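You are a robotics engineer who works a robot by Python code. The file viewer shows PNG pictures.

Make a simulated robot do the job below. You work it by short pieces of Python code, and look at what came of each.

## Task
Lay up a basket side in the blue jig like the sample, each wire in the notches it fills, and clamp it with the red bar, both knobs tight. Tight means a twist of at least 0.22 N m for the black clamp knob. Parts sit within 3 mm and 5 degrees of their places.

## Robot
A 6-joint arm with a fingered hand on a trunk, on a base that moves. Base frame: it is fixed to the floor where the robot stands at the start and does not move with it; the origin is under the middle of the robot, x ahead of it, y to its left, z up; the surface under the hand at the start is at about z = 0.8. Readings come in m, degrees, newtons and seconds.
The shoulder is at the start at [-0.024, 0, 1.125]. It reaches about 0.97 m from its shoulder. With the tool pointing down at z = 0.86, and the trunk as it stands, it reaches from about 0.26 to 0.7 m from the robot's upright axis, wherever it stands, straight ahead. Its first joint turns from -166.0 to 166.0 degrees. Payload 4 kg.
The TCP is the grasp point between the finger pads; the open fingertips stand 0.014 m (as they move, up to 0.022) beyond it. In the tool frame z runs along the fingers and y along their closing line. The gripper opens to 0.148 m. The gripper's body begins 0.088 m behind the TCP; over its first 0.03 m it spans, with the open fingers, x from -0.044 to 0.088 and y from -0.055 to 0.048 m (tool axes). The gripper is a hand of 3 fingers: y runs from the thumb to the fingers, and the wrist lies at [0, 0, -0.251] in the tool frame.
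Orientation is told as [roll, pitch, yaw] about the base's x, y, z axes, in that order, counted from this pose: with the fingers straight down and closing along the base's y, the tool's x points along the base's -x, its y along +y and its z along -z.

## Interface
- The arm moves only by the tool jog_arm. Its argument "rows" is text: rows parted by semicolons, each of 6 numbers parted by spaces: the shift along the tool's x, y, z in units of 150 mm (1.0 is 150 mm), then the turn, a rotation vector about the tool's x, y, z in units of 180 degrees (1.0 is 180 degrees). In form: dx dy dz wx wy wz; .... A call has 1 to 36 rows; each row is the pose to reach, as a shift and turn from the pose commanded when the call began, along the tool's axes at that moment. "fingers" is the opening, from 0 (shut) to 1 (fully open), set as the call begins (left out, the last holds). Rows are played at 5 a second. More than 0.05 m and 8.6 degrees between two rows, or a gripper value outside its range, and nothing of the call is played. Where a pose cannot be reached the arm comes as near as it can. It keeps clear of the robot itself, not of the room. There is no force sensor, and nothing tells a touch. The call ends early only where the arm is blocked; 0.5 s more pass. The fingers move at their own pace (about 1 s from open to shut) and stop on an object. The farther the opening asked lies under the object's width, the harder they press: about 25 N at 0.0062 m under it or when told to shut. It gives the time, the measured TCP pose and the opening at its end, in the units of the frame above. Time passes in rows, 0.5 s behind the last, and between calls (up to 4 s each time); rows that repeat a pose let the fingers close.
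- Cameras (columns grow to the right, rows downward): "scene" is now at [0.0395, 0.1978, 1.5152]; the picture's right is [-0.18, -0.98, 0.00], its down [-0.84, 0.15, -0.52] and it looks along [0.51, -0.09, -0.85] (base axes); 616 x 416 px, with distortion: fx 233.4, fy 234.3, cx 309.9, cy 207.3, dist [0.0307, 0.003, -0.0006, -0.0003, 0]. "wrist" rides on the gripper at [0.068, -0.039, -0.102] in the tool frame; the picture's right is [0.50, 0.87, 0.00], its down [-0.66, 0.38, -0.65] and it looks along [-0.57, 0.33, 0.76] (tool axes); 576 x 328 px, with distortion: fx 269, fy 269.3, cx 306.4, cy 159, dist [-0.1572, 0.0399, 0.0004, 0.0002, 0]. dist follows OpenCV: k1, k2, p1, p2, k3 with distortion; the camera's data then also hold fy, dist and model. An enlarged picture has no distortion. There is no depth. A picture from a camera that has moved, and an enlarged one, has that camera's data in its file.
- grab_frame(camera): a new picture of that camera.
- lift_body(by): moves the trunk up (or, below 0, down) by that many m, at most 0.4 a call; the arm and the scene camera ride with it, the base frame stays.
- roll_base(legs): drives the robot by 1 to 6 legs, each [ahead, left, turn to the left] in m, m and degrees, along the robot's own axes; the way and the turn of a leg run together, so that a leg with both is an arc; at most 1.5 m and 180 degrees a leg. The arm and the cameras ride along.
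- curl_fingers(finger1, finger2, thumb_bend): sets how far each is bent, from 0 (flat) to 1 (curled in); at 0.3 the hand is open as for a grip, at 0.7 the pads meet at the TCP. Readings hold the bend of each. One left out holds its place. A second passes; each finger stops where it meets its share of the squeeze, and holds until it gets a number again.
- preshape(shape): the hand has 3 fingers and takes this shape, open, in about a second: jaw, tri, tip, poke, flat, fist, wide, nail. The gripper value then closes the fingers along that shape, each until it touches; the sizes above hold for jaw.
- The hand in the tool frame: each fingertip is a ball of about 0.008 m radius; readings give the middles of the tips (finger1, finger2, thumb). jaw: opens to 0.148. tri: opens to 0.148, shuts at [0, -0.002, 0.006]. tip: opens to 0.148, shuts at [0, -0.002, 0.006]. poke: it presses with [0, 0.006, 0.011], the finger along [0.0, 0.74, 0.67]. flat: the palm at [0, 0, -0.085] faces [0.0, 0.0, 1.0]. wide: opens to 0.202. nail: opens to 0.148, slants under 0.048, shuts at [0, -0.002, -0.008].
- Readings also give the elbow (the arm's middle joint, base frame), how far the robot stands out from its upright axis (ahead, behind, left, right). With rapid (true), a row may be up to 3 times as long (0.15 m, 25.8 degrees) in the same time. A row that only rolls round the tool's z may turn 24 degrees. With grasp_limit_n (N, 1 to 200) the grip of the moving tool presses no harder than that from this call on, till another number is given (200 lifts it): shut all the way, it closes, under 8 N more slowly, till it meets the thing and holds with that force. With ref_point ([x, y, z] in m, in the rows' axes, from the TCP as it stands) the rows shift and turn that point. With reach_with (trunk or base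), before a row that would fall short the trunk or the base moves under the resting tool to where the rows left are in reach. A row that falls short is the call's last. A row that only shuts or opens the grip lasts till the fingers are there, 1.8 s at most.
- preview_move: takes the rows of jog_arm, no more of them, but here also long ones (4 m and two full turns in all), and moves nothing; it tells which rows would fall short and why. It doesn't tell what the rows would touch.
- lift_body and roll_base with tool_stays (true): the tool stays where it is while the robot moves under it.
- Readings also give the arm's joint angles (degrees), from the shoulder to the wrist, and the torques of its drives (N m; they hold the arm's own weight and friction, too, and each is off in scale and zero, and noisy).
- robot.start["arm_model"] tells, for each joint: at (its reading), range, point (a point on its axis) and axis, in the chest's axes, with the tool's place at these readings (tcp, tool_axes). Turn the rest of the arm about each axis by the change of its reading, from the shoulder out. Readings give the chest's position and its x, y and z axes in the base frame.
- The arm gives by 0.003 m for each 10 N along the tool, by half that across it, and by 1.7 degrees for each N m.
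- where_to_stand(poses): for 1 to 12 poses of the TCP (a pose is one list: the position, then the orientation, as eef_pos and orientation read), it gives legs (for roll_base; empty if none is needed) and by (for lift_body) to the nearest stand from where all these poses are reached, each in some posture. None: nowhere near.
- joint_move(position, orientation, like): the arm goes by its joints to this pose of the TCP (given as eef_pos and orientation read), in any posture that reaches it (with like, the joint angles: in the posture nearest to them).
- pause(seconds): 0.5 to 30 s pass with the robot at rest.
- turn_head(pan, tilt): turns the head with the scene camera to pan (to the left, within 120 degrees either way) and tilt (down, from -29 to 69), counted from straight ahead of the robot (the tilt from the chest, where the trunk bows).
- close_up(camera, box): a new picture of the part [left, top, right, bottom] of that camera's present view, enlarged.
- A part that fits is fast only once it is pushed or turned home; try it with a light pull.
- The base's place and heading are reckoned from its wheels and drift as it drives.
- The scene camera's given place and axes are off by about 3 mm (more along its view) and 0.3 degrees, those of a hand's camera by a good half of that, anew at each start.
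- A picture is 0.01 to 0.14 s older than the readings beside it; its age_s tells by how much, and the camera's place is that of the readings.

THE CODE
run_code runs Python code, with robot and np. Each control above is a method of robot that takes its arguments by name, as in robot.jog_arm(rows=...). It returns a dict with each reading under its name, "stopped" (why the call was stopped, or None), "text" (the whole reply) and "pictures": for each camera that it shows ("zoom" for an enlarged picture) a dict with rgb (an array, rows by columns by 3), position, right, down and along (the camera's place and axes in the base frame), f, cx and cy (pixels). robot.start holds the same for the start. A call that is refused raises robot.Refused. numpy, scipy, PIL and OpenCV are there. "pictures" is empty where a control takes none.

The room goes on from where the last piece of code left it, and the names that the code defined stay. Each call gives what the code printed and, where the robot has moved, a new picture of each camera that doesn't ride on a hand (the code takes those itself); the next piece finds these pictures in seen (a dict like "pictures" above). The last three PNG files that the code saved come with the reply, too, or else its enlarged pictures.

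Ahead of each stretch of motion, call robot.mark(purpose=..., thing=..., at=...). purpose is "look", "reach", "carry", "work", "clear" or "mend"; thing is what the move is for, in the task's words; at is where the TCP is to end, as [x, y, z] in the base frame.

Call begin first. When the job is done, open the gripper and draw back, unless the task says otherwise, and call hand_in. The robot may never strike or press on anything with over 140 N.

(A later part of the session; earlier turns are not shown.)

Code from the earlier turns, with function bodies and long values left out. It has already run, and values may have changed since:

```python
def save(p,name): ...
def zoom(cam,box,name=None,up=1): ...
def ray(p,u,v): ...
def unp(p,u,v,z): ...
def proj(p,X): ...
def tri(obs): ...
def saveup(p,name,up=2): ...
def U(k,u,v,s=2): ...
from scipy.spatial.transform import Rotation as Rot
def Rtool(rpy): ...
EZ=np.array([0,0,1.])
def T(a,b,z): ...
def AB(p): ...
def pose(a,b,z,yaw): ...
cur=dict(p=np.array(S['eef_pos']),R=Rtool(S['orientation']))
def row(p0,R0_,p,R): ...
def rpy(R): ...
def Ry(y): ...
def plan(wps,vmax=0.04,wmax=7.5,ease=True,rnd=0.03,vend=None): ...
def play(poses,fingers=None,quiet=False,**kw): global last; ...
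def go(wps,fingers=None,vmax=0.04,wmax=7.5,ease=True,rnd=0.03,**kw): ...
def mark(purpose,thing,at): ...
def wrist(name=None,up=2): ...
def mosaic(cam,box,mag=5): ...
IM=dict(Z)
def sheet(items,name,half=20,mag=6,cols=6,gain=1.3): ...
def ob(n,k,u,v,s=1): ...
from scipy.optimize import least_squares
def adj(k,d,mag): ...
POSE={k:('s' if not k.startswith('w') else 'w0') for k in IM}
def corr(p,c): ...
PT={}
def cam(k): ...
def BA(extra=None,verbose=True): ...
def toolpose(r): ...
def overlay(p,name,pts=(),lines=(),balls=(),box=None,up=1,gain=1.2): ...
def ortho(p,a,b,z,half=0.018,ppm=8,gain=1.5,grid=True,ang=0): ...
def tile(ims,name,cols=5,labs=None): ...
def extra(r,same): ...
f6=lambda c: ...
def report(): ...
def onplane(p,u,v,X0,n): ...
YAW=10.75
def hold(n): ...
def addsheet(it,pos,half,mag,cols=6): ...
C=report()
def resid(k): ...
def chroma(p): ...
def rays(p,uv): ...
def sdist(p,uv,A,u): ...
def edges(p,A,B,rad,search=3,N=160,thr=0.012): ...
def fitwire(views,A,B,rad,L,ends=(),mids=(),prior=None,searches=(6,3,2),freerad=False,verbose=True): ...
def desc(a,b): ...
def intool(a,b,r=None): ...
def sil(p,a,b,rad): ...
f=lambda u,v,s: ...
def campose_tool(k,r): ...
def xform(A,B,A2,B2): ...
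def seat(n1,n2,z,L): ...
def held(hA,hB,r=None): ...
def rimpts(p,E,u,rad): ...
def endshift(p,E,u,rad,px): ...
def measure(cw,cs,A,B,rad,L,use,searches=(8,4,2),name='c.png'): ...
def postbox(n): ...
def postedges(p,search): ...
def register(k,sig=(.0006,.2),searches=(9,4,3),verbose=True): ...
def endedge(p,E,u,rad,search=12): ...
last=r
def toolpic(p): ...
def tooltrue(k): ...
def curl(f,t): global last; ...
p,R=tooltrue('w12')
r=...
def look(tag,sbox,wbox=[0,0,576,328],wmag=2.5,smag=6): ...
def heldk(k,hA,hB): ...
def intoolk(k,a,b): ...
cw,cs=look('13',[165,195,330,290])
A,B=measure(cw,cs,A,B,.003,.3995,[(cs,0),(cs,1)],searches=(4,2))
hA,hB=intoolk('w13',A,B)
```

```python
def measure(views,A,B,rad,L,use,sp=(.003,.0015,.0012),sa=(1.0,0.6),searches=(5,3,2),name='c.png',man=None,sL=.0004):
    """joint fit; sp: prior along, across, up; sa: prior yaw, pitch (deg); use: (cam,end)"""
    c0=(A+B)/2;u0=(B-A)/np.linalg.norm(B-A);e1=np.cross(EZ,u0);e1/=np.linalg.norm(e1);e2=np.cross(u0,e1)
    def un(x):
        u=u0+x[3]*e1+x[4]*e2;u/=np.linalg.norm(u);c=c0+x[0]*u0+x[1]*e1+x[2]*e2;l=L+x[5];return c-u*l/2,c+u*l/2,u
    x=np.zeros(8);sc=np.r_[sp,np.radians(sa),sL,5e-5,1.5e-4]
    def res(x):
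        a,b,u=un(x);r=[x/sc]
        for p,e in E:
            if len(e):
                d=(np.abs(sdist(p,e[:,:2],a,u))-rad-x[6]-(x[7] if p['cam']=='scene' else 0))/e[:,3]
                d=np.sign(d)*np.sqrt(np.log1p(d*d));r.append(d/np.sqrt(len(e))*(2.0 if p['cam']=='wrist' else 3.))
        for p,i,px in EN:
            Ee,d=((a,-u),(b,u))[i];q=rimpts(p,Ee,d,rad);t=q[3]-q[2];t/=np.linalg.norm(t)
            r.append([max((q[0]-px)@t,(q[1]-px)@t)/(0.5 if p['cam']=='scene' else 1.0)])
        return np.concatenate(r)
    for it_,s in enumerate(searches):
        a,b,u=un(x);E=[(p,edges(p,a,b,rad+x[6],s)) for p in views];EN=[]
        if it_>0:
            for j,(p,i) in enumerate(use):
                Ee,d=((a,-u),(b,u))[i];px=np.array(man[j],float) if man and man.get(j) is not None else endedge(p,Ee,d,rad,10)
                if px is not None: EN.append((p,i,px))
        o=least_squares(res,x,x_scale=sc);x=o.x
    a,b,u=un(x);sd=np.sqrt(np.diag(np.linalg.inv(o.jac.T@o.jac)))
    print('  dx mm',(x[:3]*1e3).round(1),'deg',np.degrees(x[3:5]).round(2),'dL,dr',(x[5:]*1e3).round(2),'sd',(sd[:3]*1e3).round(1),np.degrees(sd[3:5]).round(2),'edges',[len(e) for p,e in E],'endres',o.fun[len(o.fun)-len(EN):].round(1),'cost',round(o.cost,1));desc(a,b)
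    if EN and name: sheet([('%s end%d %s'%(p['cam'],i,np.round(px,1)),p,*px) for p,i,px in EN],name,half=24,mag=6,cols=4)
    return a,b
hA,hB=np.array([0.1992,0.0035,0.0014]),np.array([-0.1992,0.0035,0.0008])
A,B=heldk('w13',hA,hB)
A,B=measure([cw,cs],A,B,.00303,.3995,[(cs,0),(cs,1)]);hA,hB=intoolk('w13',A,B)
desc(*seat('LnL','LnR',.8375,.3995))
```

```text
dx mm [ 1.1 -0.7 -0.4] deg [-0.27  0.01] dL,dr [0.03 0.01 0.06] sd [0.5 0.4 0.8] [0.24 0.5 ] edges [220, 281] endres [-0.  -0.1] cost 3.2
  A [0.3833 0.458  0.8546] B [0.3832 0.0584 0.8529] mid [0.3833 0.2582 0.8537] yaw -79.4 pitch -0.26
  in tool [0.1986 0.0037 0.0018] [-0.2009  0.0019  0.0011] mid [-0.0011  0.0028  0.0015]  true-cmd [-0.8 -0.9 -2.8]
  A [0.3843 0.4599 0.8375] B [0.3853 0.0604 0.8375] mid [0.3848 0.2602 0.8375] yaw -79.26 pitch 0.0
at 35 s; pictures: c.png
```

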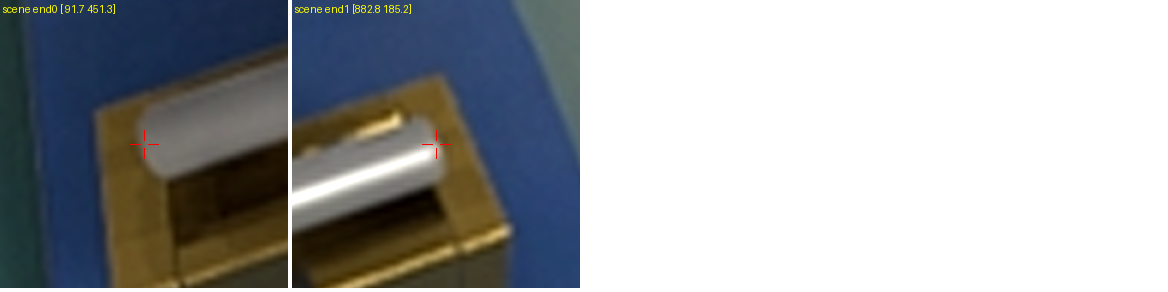

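```python
r=go([xform(A,B,*seat('LnL','LnR',.8495,.3995)),xform(A,B,*seat('LnL','LnR',.8378,.3995))],vmax=0.004,rnd=0.002)
print(r['fingertips'])
def check(tag,ns,box=[165,195,330,290]):
    IM['s'+tag]=mosaic('scene',box,6);POSE['s'+tag]='s';cs=register('s'+tag,(.0003,.03),verbose=False)
    sheet([(n,cs,*proj(cs,C[n])[0]) for n in ns],'c.png',half=30,mag=6,cols=4);return cs
cs=check('14',['LnL','LnR'])
```

```text
t 36.5 n 7 stop None abz [0.3824 0.262  0.8428] ori [0.2, -0.4, -79.1] err mm [-0.5 -0.1  0.8] deg [-0.1  -0.22  0.01] open 0.0121 tq [-1.02, -15.96, -0.13, -4.36, -0.36, -0.56, 0.11]
[[0.0211, 0.0119, 0.006], [-0.0205, 0.012, 0.0067], [-0.0003, -0.0038, 0.0025]]
at 36 s; pictures: scene, c.png
```

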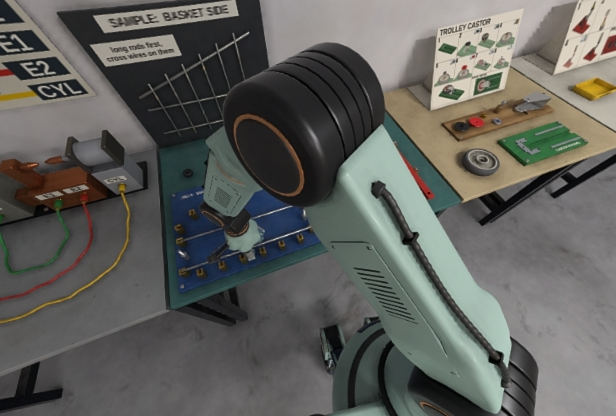

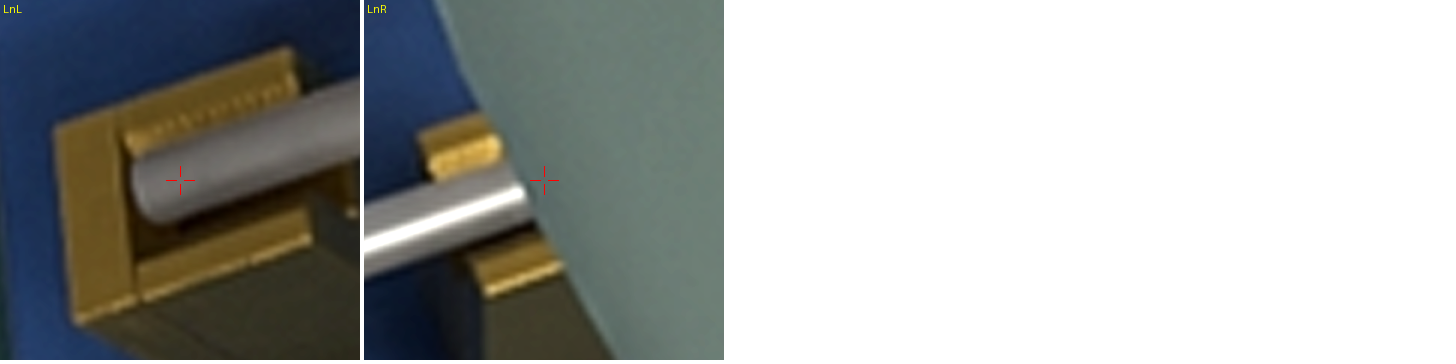

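```python
IM['w14']=mosaic('wrist',[0,0,576,328],2.5);POSE['w14']='w14';cw=register('w14')
A,B=heldk('w14',hA,hB);desc(A,B)
A,B=measure([cw,cs],A,B,.00303,.3995,[(cs,0)],sp=(.0005,.0015,.002),name=None);intoolk('w14',A,B)
overlay(cw,'a.png',pts=[A,B],lines=sil(cw,A,B,.003),up=0.8,gain=1.6)
overlay(cs,'b.png',pts=[A,B],up=1.5)
```

```text
reg w14 80 [-1.26  2.13  0.59 -0.01  0.12 -0.15] med 0.25 mad 0.46
  A [0.3852 0.4595 0.839 ] B [0.3856 0.06   0.8417] mid [0.3854 0.2597 0.8404] yaw -79.34 pitch 0.39
  dx mm [-0.4  0.1  2.9] deg [ 0.22 -0.75] dL,dr [0.14 0.01 0.06] sd [0.5 0.6 1.3] [0.21 0.43] edges [224, 264] endres [-0.4] cost 4.2
  A [0.3845 0.46   0.8445] B [0.3865 0.0604 0.8419] mid [0.3855 0.2602 0.8432] yaw -79.11 pitch -0.37
  in tool [ 0.1991  0.0031 -0.0037] [-0.2005  0.0027  0.0009] mid [-0.0007  0.0029 -0.0014]  true-cmd [-0.3 -1.3 -0.2]
at 36 s; pictures: a.png, b.png
```

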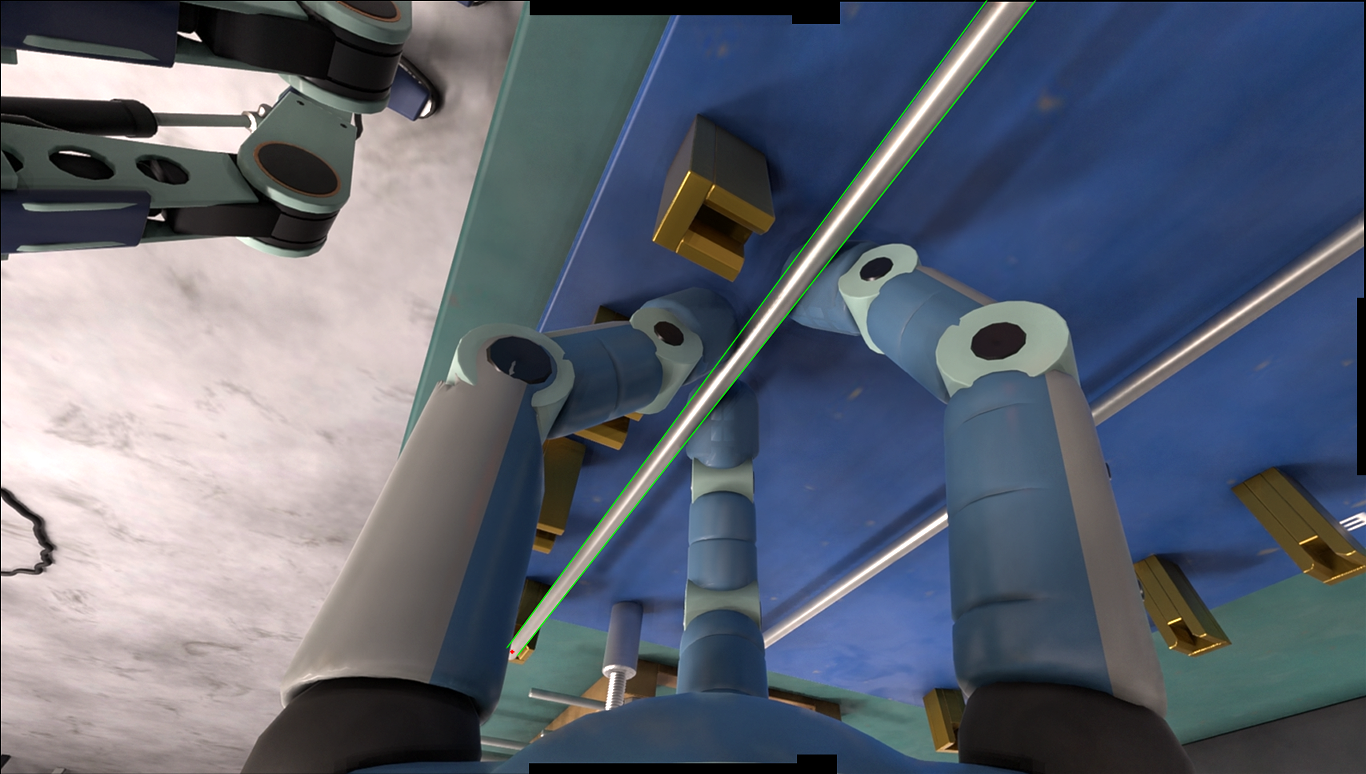

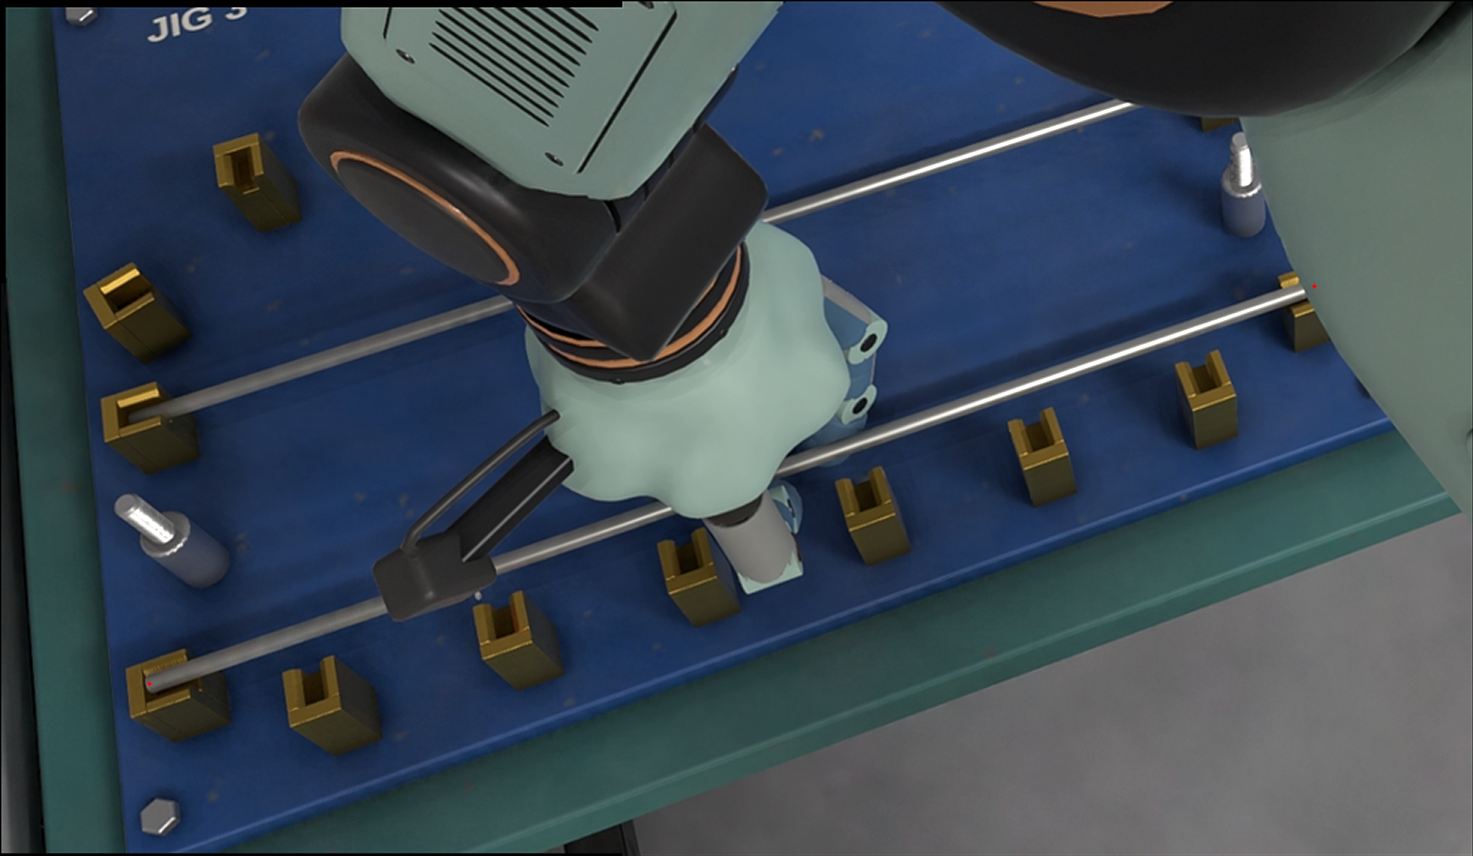

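```python
r=go([(cur['p']+T(-.001,0,-.001),cur['R']),(cur['p']+T(-.001,0,-.0065),cur['R'])],vmax=0.003,rnd=0)
print(r['fingertips'])
cs=check('15',['LnL','LnR'])
overlay(cs,'b.png',lines=sil(cs,*seat('LnL','LnR',.8375,.3995),.003),up=1.5)
```

```text
t 38.0 n 5 stop None abz [0.3818 0.261  0.8349] ori [0.2, -0.3, -79.3] err mm [-0.  -1.2 -0.6] deg [-0.   -0.21 -0.19] open 0.009 tq [-1.86, -17.04, -0.09, -3.55, -0.16, -0.22, 0.13]
[[0.0198, 0.0096, 0.008], [-0.0202, 0.0107, 0.0069], [0.0004, -0.0022, 0.0033]]
at 38 s; pictures: scene, c.png, b.png
```

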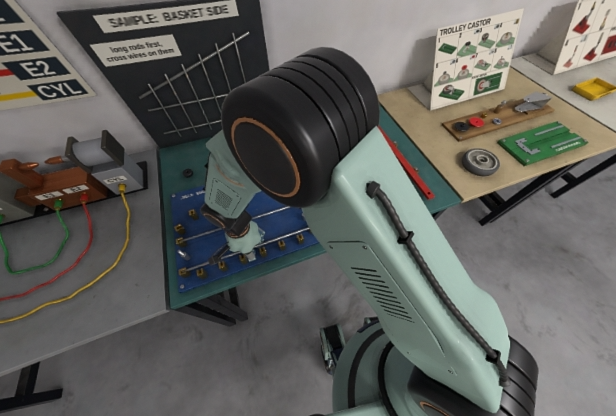

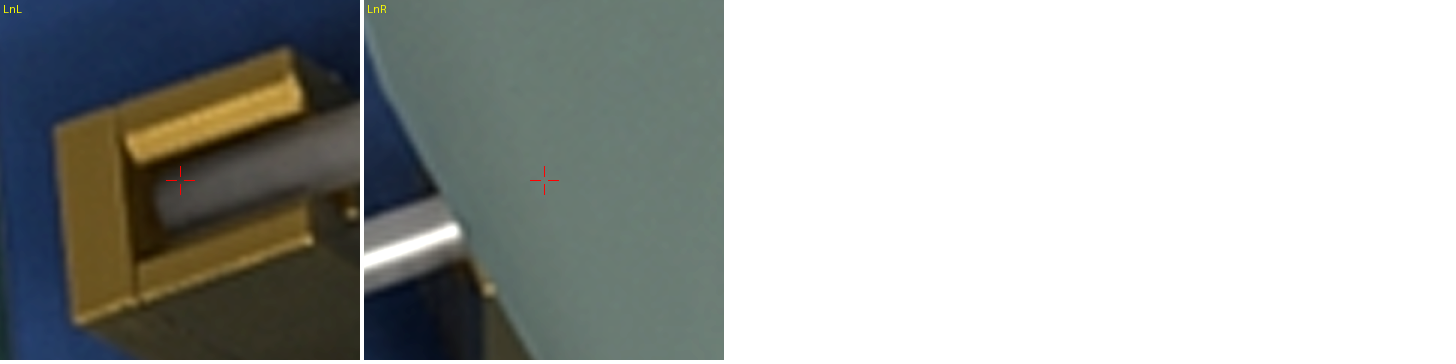

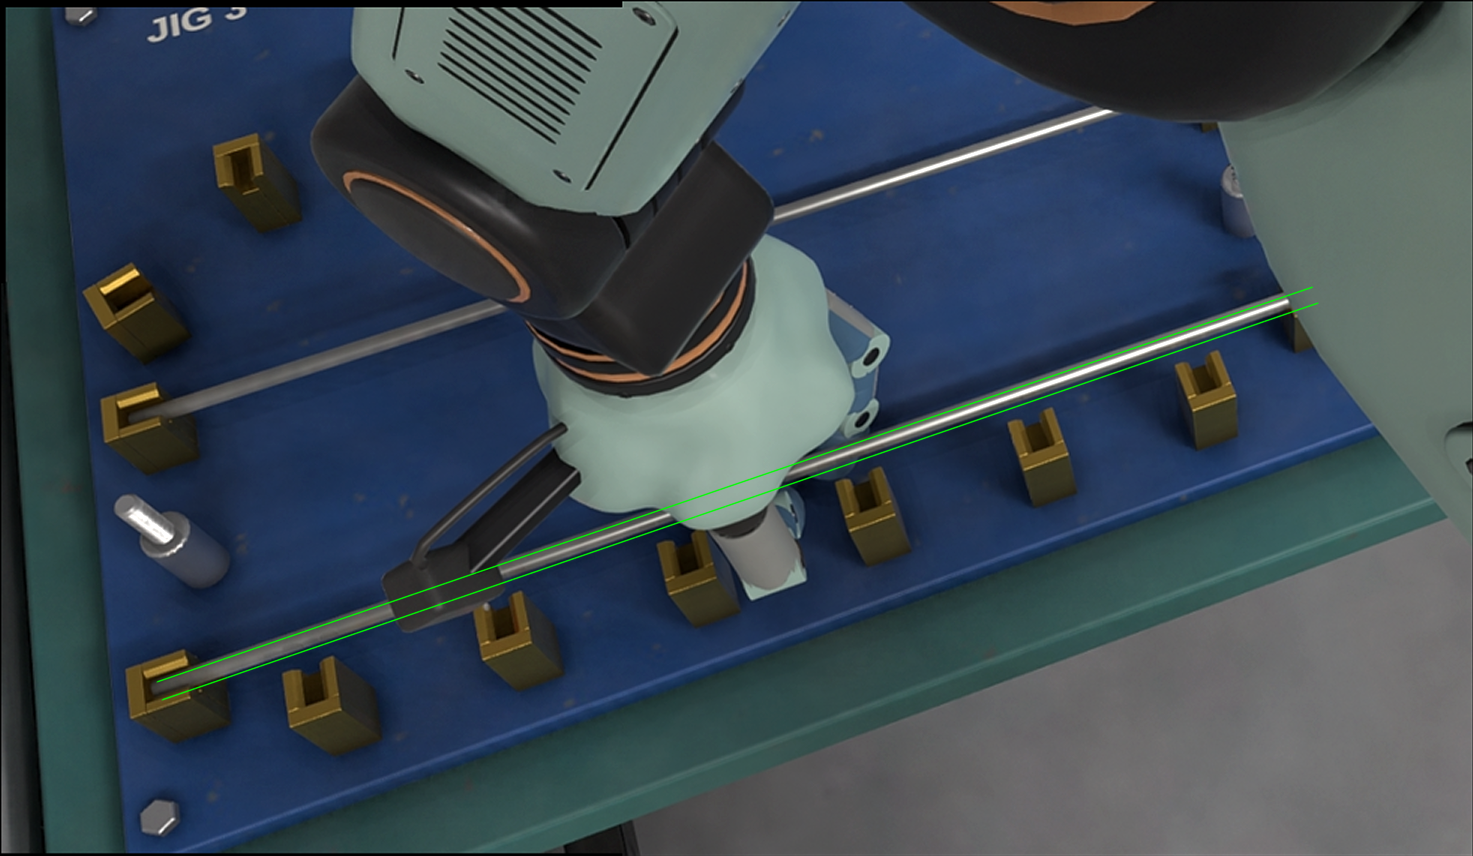

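```python
mark('clear','second long rod',cur['p']+[0,0,.05])
r=curl(0.57,0.655)
mark('reach','thick long rod',T(.553,-.1812,.829))
p0,Rc=cur['p'].copy(),cur['R'].copy()
r=go([(p0+[0,0,.07],Ry(-79)),(T(.553,-.1812,.90),Ry(YAW)),(T(.553,-.1812,.856),Ry(YAW))],vmax=0.04,wmax=7.5,rnd=0.04)
IM['w16']=mosaic('wrist',[130,0,480,300],2.5);POSE['w16']='w16'
cs=check('16',['LnL','LnR','LmL','LmR'])
p,R=tooltrue('w16');tips=[p+R@np.array(t) for t in last['fingertips']];print(AB(p))
overlay(cam('w16'),'a.png',pts=list(PT[n] for n in PT if n[0] in 'fr'),balls=[(t,.008) for t in tips],lines=sil(cam('w16'),PT['n4'],PT['f4'],.004),up=1.1)
for y in (119.2,120.5,122):
    print(y,robot.preview_move(rows='; '.join([row(cur['p'],cur['R'],T(.6,.1,.9),Ry(60)),row(cur['p'],cur['R'],T(.6,.258,.9),Ry(y)),row(cur['p'],cur['R'],T(.6,.258,.838),Ry(y))]))['text'][:200])
```

```text
curl t 39.2 [[0.0251, 0.0136, 0.0074], [-0.0257, 0.0146, 0.0059], [0.0, -0.0145, 0.0058]] [0.58, 0.58, 0.66] 0.0235 None
t 43.1 n 17 stop None abz [ 0.5526 -0.1818  0.8555] ori [0.2, 0.1, 10.6] err mm [-0.4 -0.6 -0.5] deg [ 0.18  0.14 -0.15] open 0.0303 tq [-0.09, -19.09, -0.14, -5.77, -0.1, -0.22, 0.12]
[ 0.553  -0.1822  0.8563]
119.2 every row is in reach
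fingertips at the last pose, as now bent (base frame): [[0.541, 0.331, 0.832], [0.513, 0.382, 0.832], [0.557, 0.373, 0.832]]
120.5 would fall short: row 2, 3 (row 2: joint 6 at its end (1 is at the shoulder); short by 0.007 m and 3.0 degrees; no clear posture reaches the last pose from here; it does with the base 0.1 m ahead and 
122 would fall short: row 2, 3 (row 2: joint 6 at its end (1 is at the shoulder); short by 0.009 m and 5.0 degrees; no clear posture reaches the last pose from here; it does with the base 0.1 m ahead and
at 43 s; pictures: scene, c.png, a.png
```

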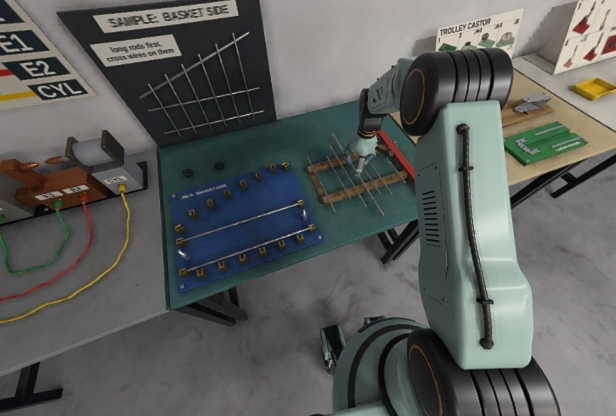

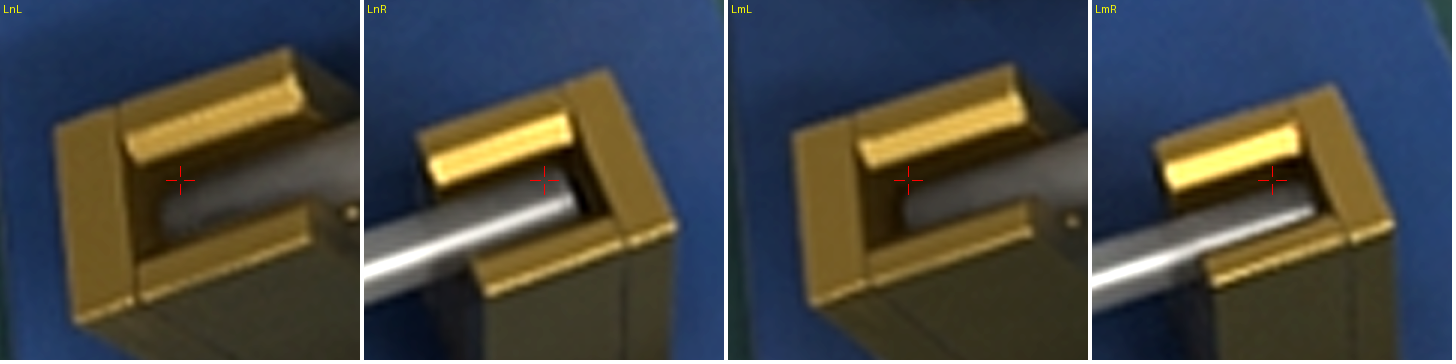

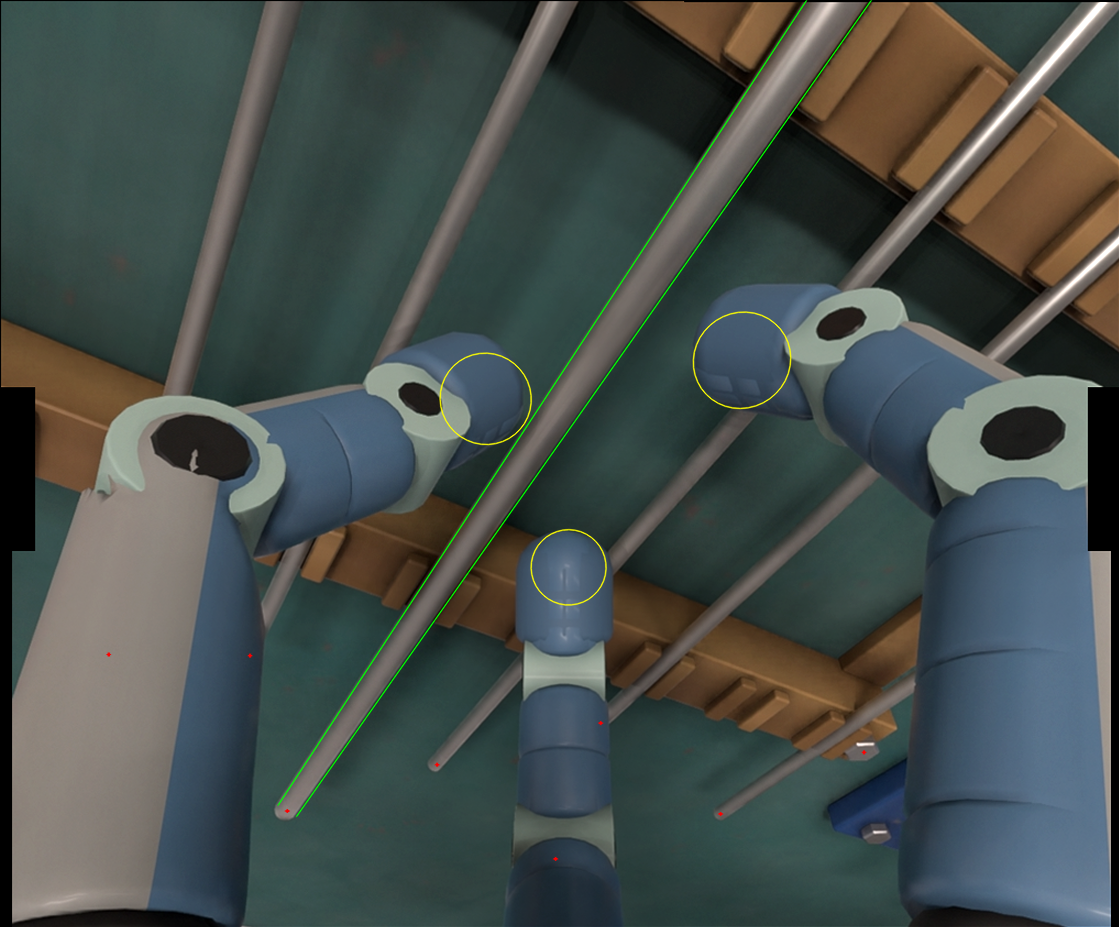

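```python
AM=robot.start['arm_model']
def fk(q,r=None):
    r=r or last
    Rm=np.eye(3);t=np.zeros(3)
    for i in range(7):
        ax=np.array(AM['axis'][i])
        if not ax.any(): continue
        Q=Rot.from_rotvec(ax/np.linalg.norm(ax)*np.radians(q[i]-AM['at'][i])).as_matrix();pt=np.array(AM['point'][i])
        t=t+Rm@(pt-Q@pt);Rm=Rm@Q
    Cx=np.array(r['chest axes']).T;c=np.array(r['chest position'])
    return c+Cx@(Rm@np.array(AM['tcp'])+t),Cx@Rm@np.array(AM['tool_axes']).T
def ik(p,R,q0,r=None):
    idx=[0,1,3,4,5,6]
    def res(x):
        q=np.zeros(7);q[idx]=x;pp,RR=fk(q,r);return np.r_[pp-p,0.2*Rot.from_matrix(RR@R.T).as_rotvec()]
    o=least_squares(res,np.array(q0,float)[idx]);q=np.zeros(7);q[idx]=o.x;return q.round(1),round(float(np.linalg.norm(o.fun)),4)
pp,RR=fk(last['joint angles']);print(pp,rpy(RR),last['eef_pos'],last['orientation'])
for y in (119.2,115,114):
    for z in (.9,.838): print(y,z,ik(T(.6,.258,z),Ry(y),[-34,55,0,60,-5,55,-165]))
```

```text
[ 0.5774 -0.0773  0.8568] [ 0.1967  0.165  10.6556] [0.5766, -0.077, 0.8555] [0.2, 0.1, 10.6]
119.2 0.9 (array([ -33.1,   55.2,    0. ,   54.9,   -4.6,   63.6, -174.3]), 0.0)
119.2 0.838 (array([ -32.7,   60.6,    0. ,   54.7,   -4.8,   58.4, -174.2]), 0.0)
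115 0.9 (array([ -33.1,   55.2,    0. ,   54.9,   -4.6,   63.6, -170.1]), 0.0)
115 0.838 (array([ -32.7,   60.6,    0. ,   54.7,   -4.8,   58.4, -170. ]), 0.0)
114 0.9 (array([ -33.1,   55.2,    0. ,   54.9,   -4.6,   63.6, -169.1]), 0.0)
114 0.838 (array([ -32.7,   60.6,    0. ,   54.7,   -4.8,   58.4, -169. ]), 0.0)
at 43 s; pictures: none, as the robot has not moved
```

```python
r=go([(T(.553,-.1803,.845),Ry(5.73)),(T(.553,-.1803,.8288),Ry(5.73))],vmax=0.012,rnd=0.004,grasp_limit_n=8)
r=robot.curl_fingers(finger1=.67,finger2=.63,thumb_bend=.755);last=r;print(r['fingertips'],r['bend'],r['opening'])
IM['w17']=mosaic('wrist',[170,0,440,300],3);POSE['w17']='w17'
p,R=tooltrue('w17');print(AB(p),AB(last['eef_pos']));hA,hB=R.T@(PT['n4']-p),R.T@(PT['f4']-p);print(hA,hB)
overlay(cam('w17'),'a.png',pts=list(PT[n] for n in PT if n[0] in 'fr'),lines=sil(cam('w17'),PT['n4'],PT['f4'],.004),up=.9)
mark('carry','thick long rod',T(.6,.258,.838))
r=go([(cur['p']+[0,0,.025],cur['R'])],vmax=0.012)
print(r['fingertips'],r['bend'])
IM['w18']=mosaic('wrist',[170,0,440,300],3);POSE['w18']='w18'
A,B=heldk('w18',hA,hB)
overlay(cam('w18'),'b.png',pts=[B],lines=sil(cam('w18'),A,B,.004),up=.9)
```

```text
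t 44.4 n 5 stop None abz [ 0.554  -0.1799  0.8296] ori [0.2, 0.2, 5.8] err mm [1.  0.4 0.8] deg [0.18 0.22 0.07] open 0.0303 tq [-0.33, -19.3, 0.21, -4.55, -0.08, -0.17, 0.09]
[[0.0234, 0.0125, 0.0081], [-0.0235, 0.0142, 0.0068], [0.0003, -0.0059, 0.0047]] [0.59, 0.59, 0.71] 0.0153
[ 0.5553 -0.1814  0.8276] [ 0.554  -0.1816  0.8284]
[ 0.2096 -0.0157  0.0002] [-0.2107  0.0202 -0.001 ]
t 47.1 n 5 stop None abz [ 0.5541 -0.1806  0.8532] ori [0.3, 0.3, 5.7] err mm [ 1.1 -0.3 -0.6] deg [ 0.27  0.33 -0.03] open 0.0121 tq [-0.32, -19.92, -0.15, -5.31, -0.02, -0.06, 0.11]
[[0.02, 0.0135, 0.008], [-0.0237, 0.0139, 0.0074], [-0.0004, -0.0042, 0.0055]] [0.61, 0.59, 0.71]
at 47 s; pictures: scene, a.png, b.png
```

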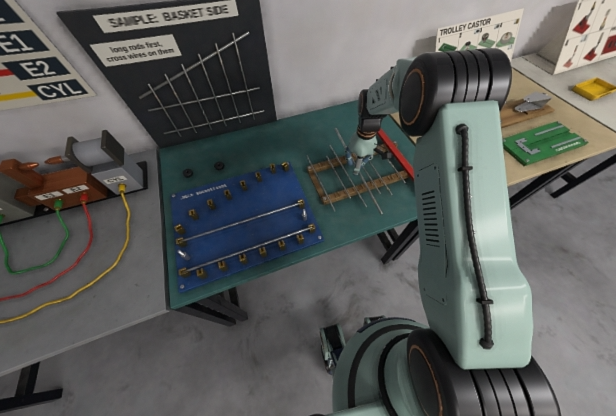

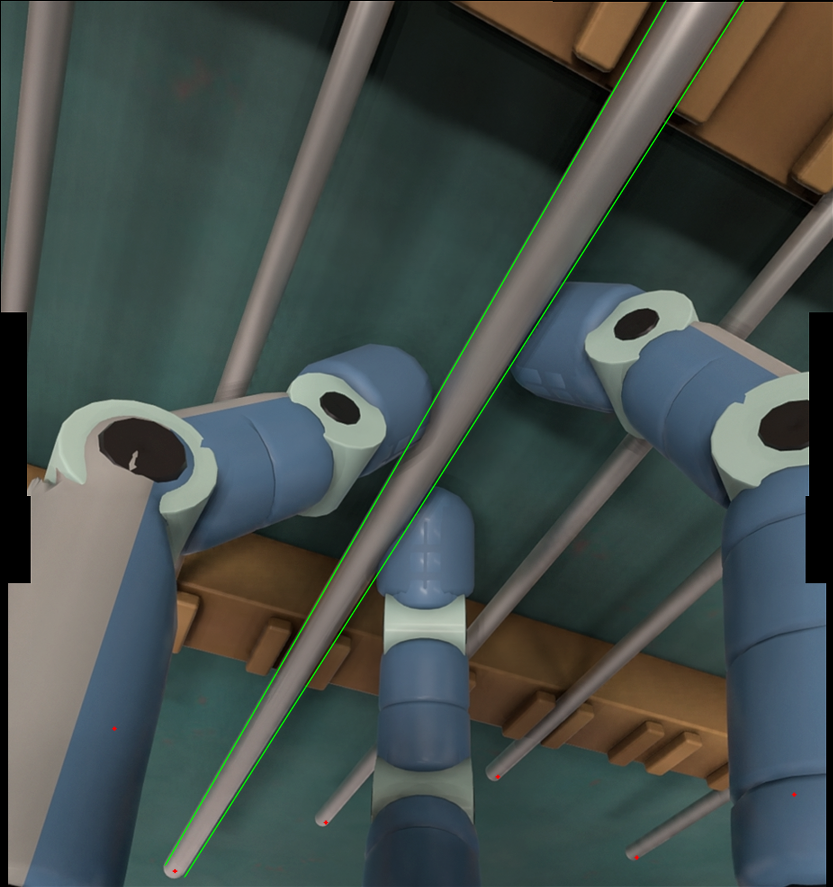

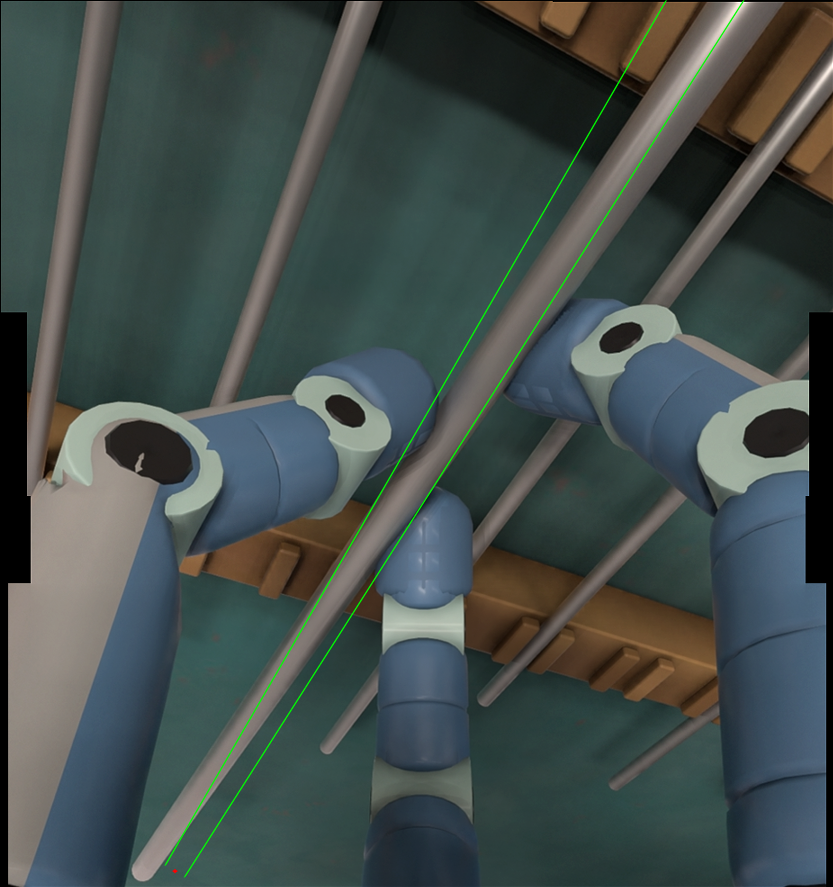

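```python
IM['s18']=mosaic('scene',[270,110,410,225],6);POSE['s18']='s';cs=register('s18',(.0003,.03));cw=cam('w18')
save(cs,'a.png')
A,B=fitwire([cw],A,B,.00403,.421,mids=[(cw,742/.9,3/.9),(cw,144/.9,870/.9)],prior=1e-4,searches=())
overlay(cs,'b.png',pts=[A,B],lines=sil(cs,A,B,.004),up=1.5)
```

```text
reg s18 28 [ 0.05  0.    0.01 -0.    0.01  0.  ] med 0.24 mad 0.26
  rad 0.00403
  A [ 0.344  -0.1689  0.858 ] B [ 0.7646 -0.1865  0.8511] mid [ 0.5543 -0.1777  0.8546] yaw 8.21 pitch -0.94
at 47 s; pictures: a.png, b.png
```

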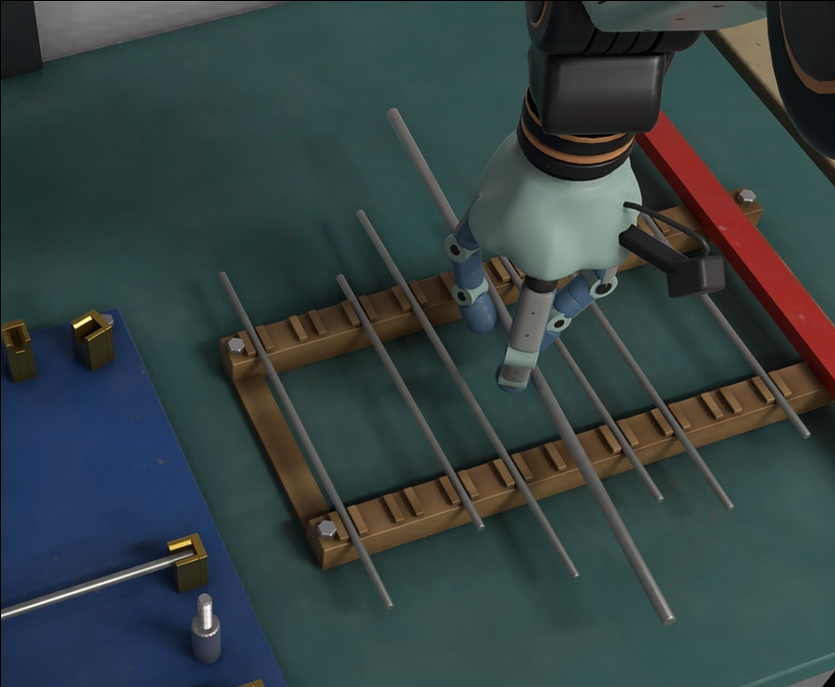

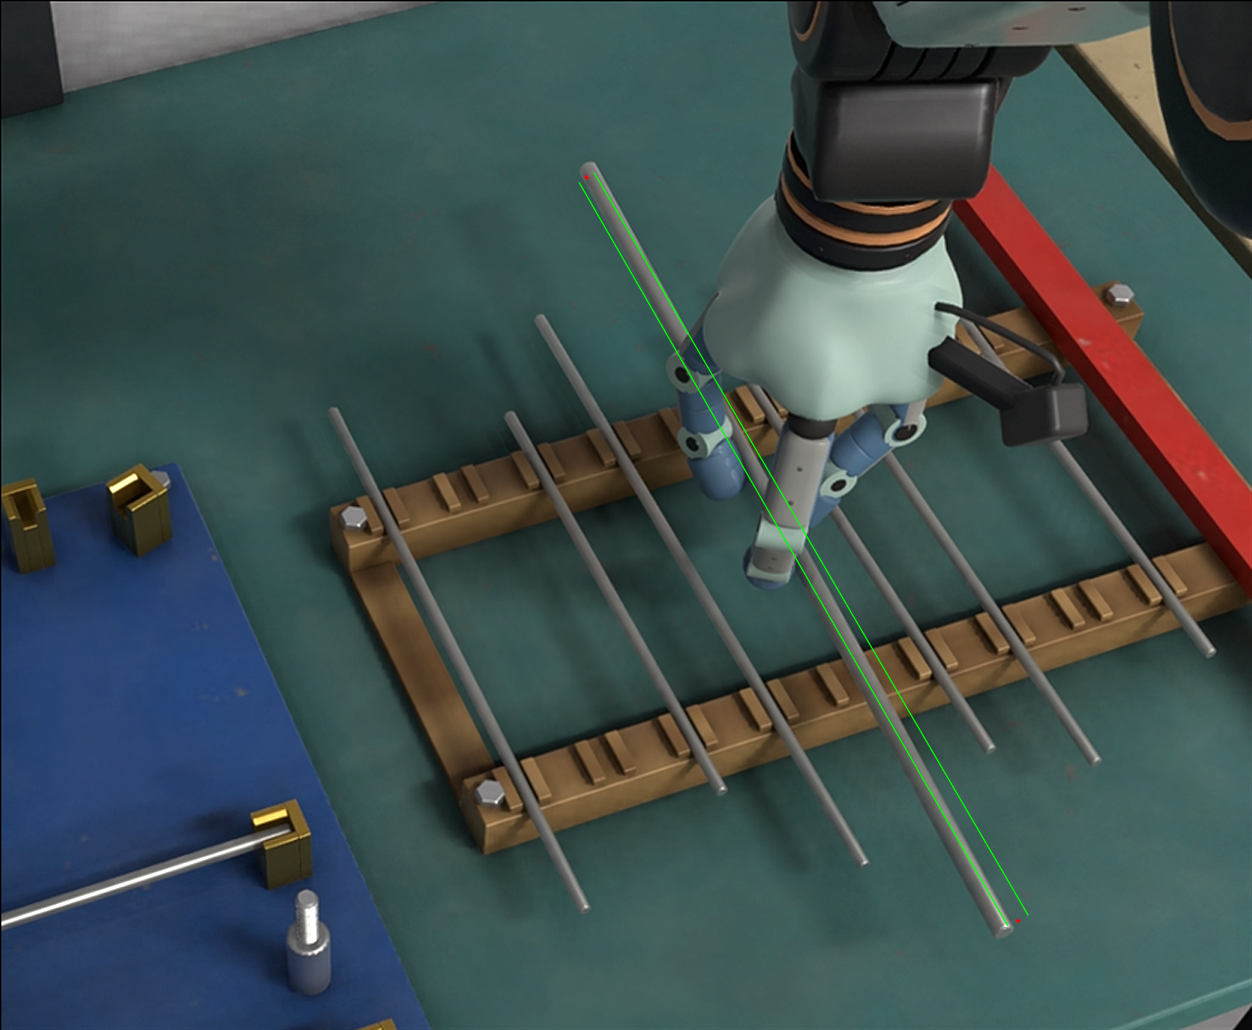

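```python
A,B=fitwire([cw,cs],A,B,.00403,.421,mids=[(cw,742/.9,3/.9),(cw,144/.9,870/.9)],ends=[(cs,0,669,620),(cs,1,392,112)],searches=())
A,B=measure([cw,cs],A,B,.00403,.421,[(cs,0),(cs,1)],sp=(.003,.003,.003),sa=(2,2));hA,hB=intoolk('w18',A,B)
print(rpy(tooltrue('w18')[1]))
```

```text
rad 0.00403
  A [ 0.3454 -0.1662  0.8504] B [ 0.7658 -0.1878  0.8548] mid [ 0.5556 -0.177   0.8526] yaw 7.67 pitch 0.59
  dx mm [-0.2  0.  -0.1] deg [-0.08  0.06] dL,dr [ 0.24 -0.    0.01] sd [0.3 0.1 0.3] [0.09 0.12] edges [207, 264] endres [-0.4 -0.7] cost 2.5
  A [ 0.3451 -0.1659  0.8501] B [ 0.7657 -0.188   0.8548] mid [ 0.5554 -0.1769  0.8525] yaw 7.59 pitch 0.65
  in tool [ 0.2089 -0.0032  0.0044] [-0.212   0.0104 -0.0015] mid [-0.0015  0.0036  0.0015]  true-cmd [ 0.6 -0.1  0.1]
[0.1806 0.1571 5.7485]
at 47 s; pictures: c.png
```

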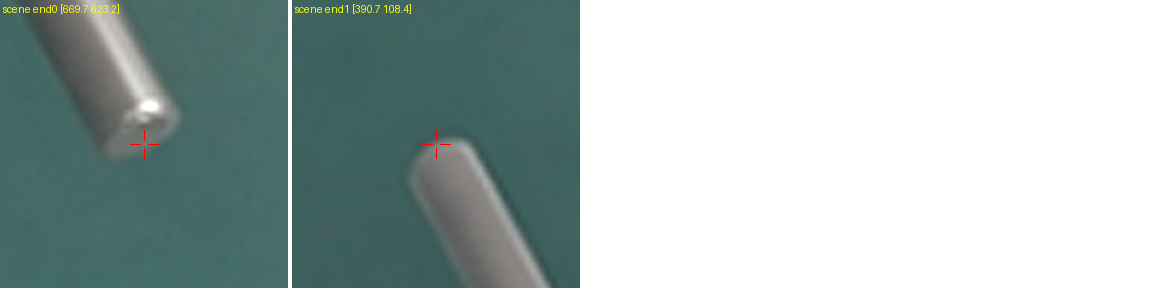

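```python
def pose_for(hA,hB,tA,tB,roll=0):
    """tool pose that puts the held wire at tA..tB"""
    u=(tB-tA)/np.linalg.norm(tB-tA);yaw=np.degrees(np.arctan2(u[1],u[0]));R=Ry(yaw)
    v=R@(hB-hA);v/=np.linalg.norm(v);ax=np.cross(v,u);s=np.linalg.norm(ax)
    R=Rot.from_rotvec(u*np.radians(roll)).as_matrix()@Rot.from_rotvec(ax/s*np.arcsin(s)).as_matrix()@R
    return (tA+tB)/2-R@(hA+hB)/2,R
tA,tB=seat('LtR','LtL',.8365,.421)
for roll in (-20,-15,-10,-5,0,5,10,15):
    p,R=pose_for(hA,hB,tA,tB,roll);print(roll,AB(p),rpy(R).round(1),'z axis',AB(R[:,2]).round(2),ik(p,R,[-34,55,0,60,-5,55,-165]))
```

```text
-20 [0.6018 0.2602 0.8391] [-20.    0.1 117.2] z axis [ 0.33  0.1  -0.94] (array([ -33.6,   49.4,    0. ,   82.2,  -16. ,   22.9, -160.8]), 0.0)
-15 [0.602  0.2602 0.8389] [-15.    0.3 117.2] z axis [ 0.25  0.07 -0.97] (array([ -33.5,   51.4,    0. ,   76.3,  -11.4,   31.5, -165.6]), 0.0)
-10 [0.6022 0.2603 0.8386] [-10.    0.5 117.2] z axis [ 0.17  0.04 -0.98] (array([ -33.4,   54. ,    0. ,   69.7,   -8.7,   40.3, -168.3]), 0.0)
-5 [0.6023 0.2603 0.8383] [ -5.    0.6 117.3] z axis [ 0.09  0.01 -1.  ] (array([ -33.2,   57.2,    0. ,   62.2,   -6.9,   49.5, -170.2]), 0.0)
0 [0.6025 0.2604 0.838 ] [ -0.    0.8 117.3] z axis [ 0.   -0.01 -1.  ] (array([ -33.1,   61.3,    0. ,   53.2,   -5.8,   59.3, -171.5]), 0.0)
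5 [0.6026 0.2604 0.8377] [  5.    1.  117.4] z axis [-0.08 -0.04 -1.  ] (array([ -33. ,   66.8,    0. ,   41.8,   -4.9,   70.2, -172.5]), 0.0)
10 [0.6027 0.2605 0.8374] [ 10.    1.1 117.5] z axis [-0.16 -0.07 -0.98] (array([ -32.9,   76.8,    0. ,   21.1,   -4.3,   85.8, -173.7]), 0.0)
15 [0.6027 0.2605 0.837 ] [ 15.    1.3 117.6] z axis [-0.24 -0.1  -0.97] (array([ -32.8,   81.3,    0. ,   12.1,   -3.9,   92.6, -174.2]), 0.0122)
at 47 s; pictures: none, as the robot has not moved
```

```python
pH,RH=pose_for(hA,hB,*seat('LtR','LtL',.857,.421),-10)
r=go([(cur['p']+[0,0,.05],cur['R']),(pH+[0,0,.046],RH),(pH,RH)],vmax=0.035,wmax=6.0,rnd=0.04)
print(r['fingertips'],r['bend'],r['joint angles'])
cw,cs=look('19',[165,150,330,270])
A,B=heldk('w19',hA,hB);desc(A,B)
overlay(cw,'a.png',pts=[A,B],lines=sil(cw,A,B,.004),up=0.8)
overlay(cs,'b.png',pts=[A,B],lines=sil(cs,A,B,.004),up=1.5)
```

```text
t 52.3 n 24 stop None abz [0.6016 0.2614 0.8584] ori [-9.9, 0.3, 117.3] err mm [-0.5  1.1 -0.7] deg [0.1  0.17 0.09] open 0.012 tq [-2.1, -20.96, 0.22, -5.88, -0.13, -0.42, 0.1]
[[0.02, 0.0135, 0.008], [-0.0222, 0.0156, 0.0071], [-0.0004, -0.0042, 0.0055]] [0.61, 0.59, 0.72] [-33.5, 52.0, 0.0, 69.9, -8.2, 42.2, -168.5]
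  reg w19 48 [ 1.26  0.46 -0.45 -0.05  0.16 -0.15] med 0.65 mad 0.66
  reg s19 118 [ 0.03  0.07  0.18 -0.    0.01 -0.  ] med 0.01 mad 0.24
  A [0.6643 0.0622 0.8559] B [0.5297 0.4613 0.8567] mid [0.597  0.2617 0.8563] yaw 119.23 pitch 0.11
at 52 s; pictures: scene, a.png, b.png
```

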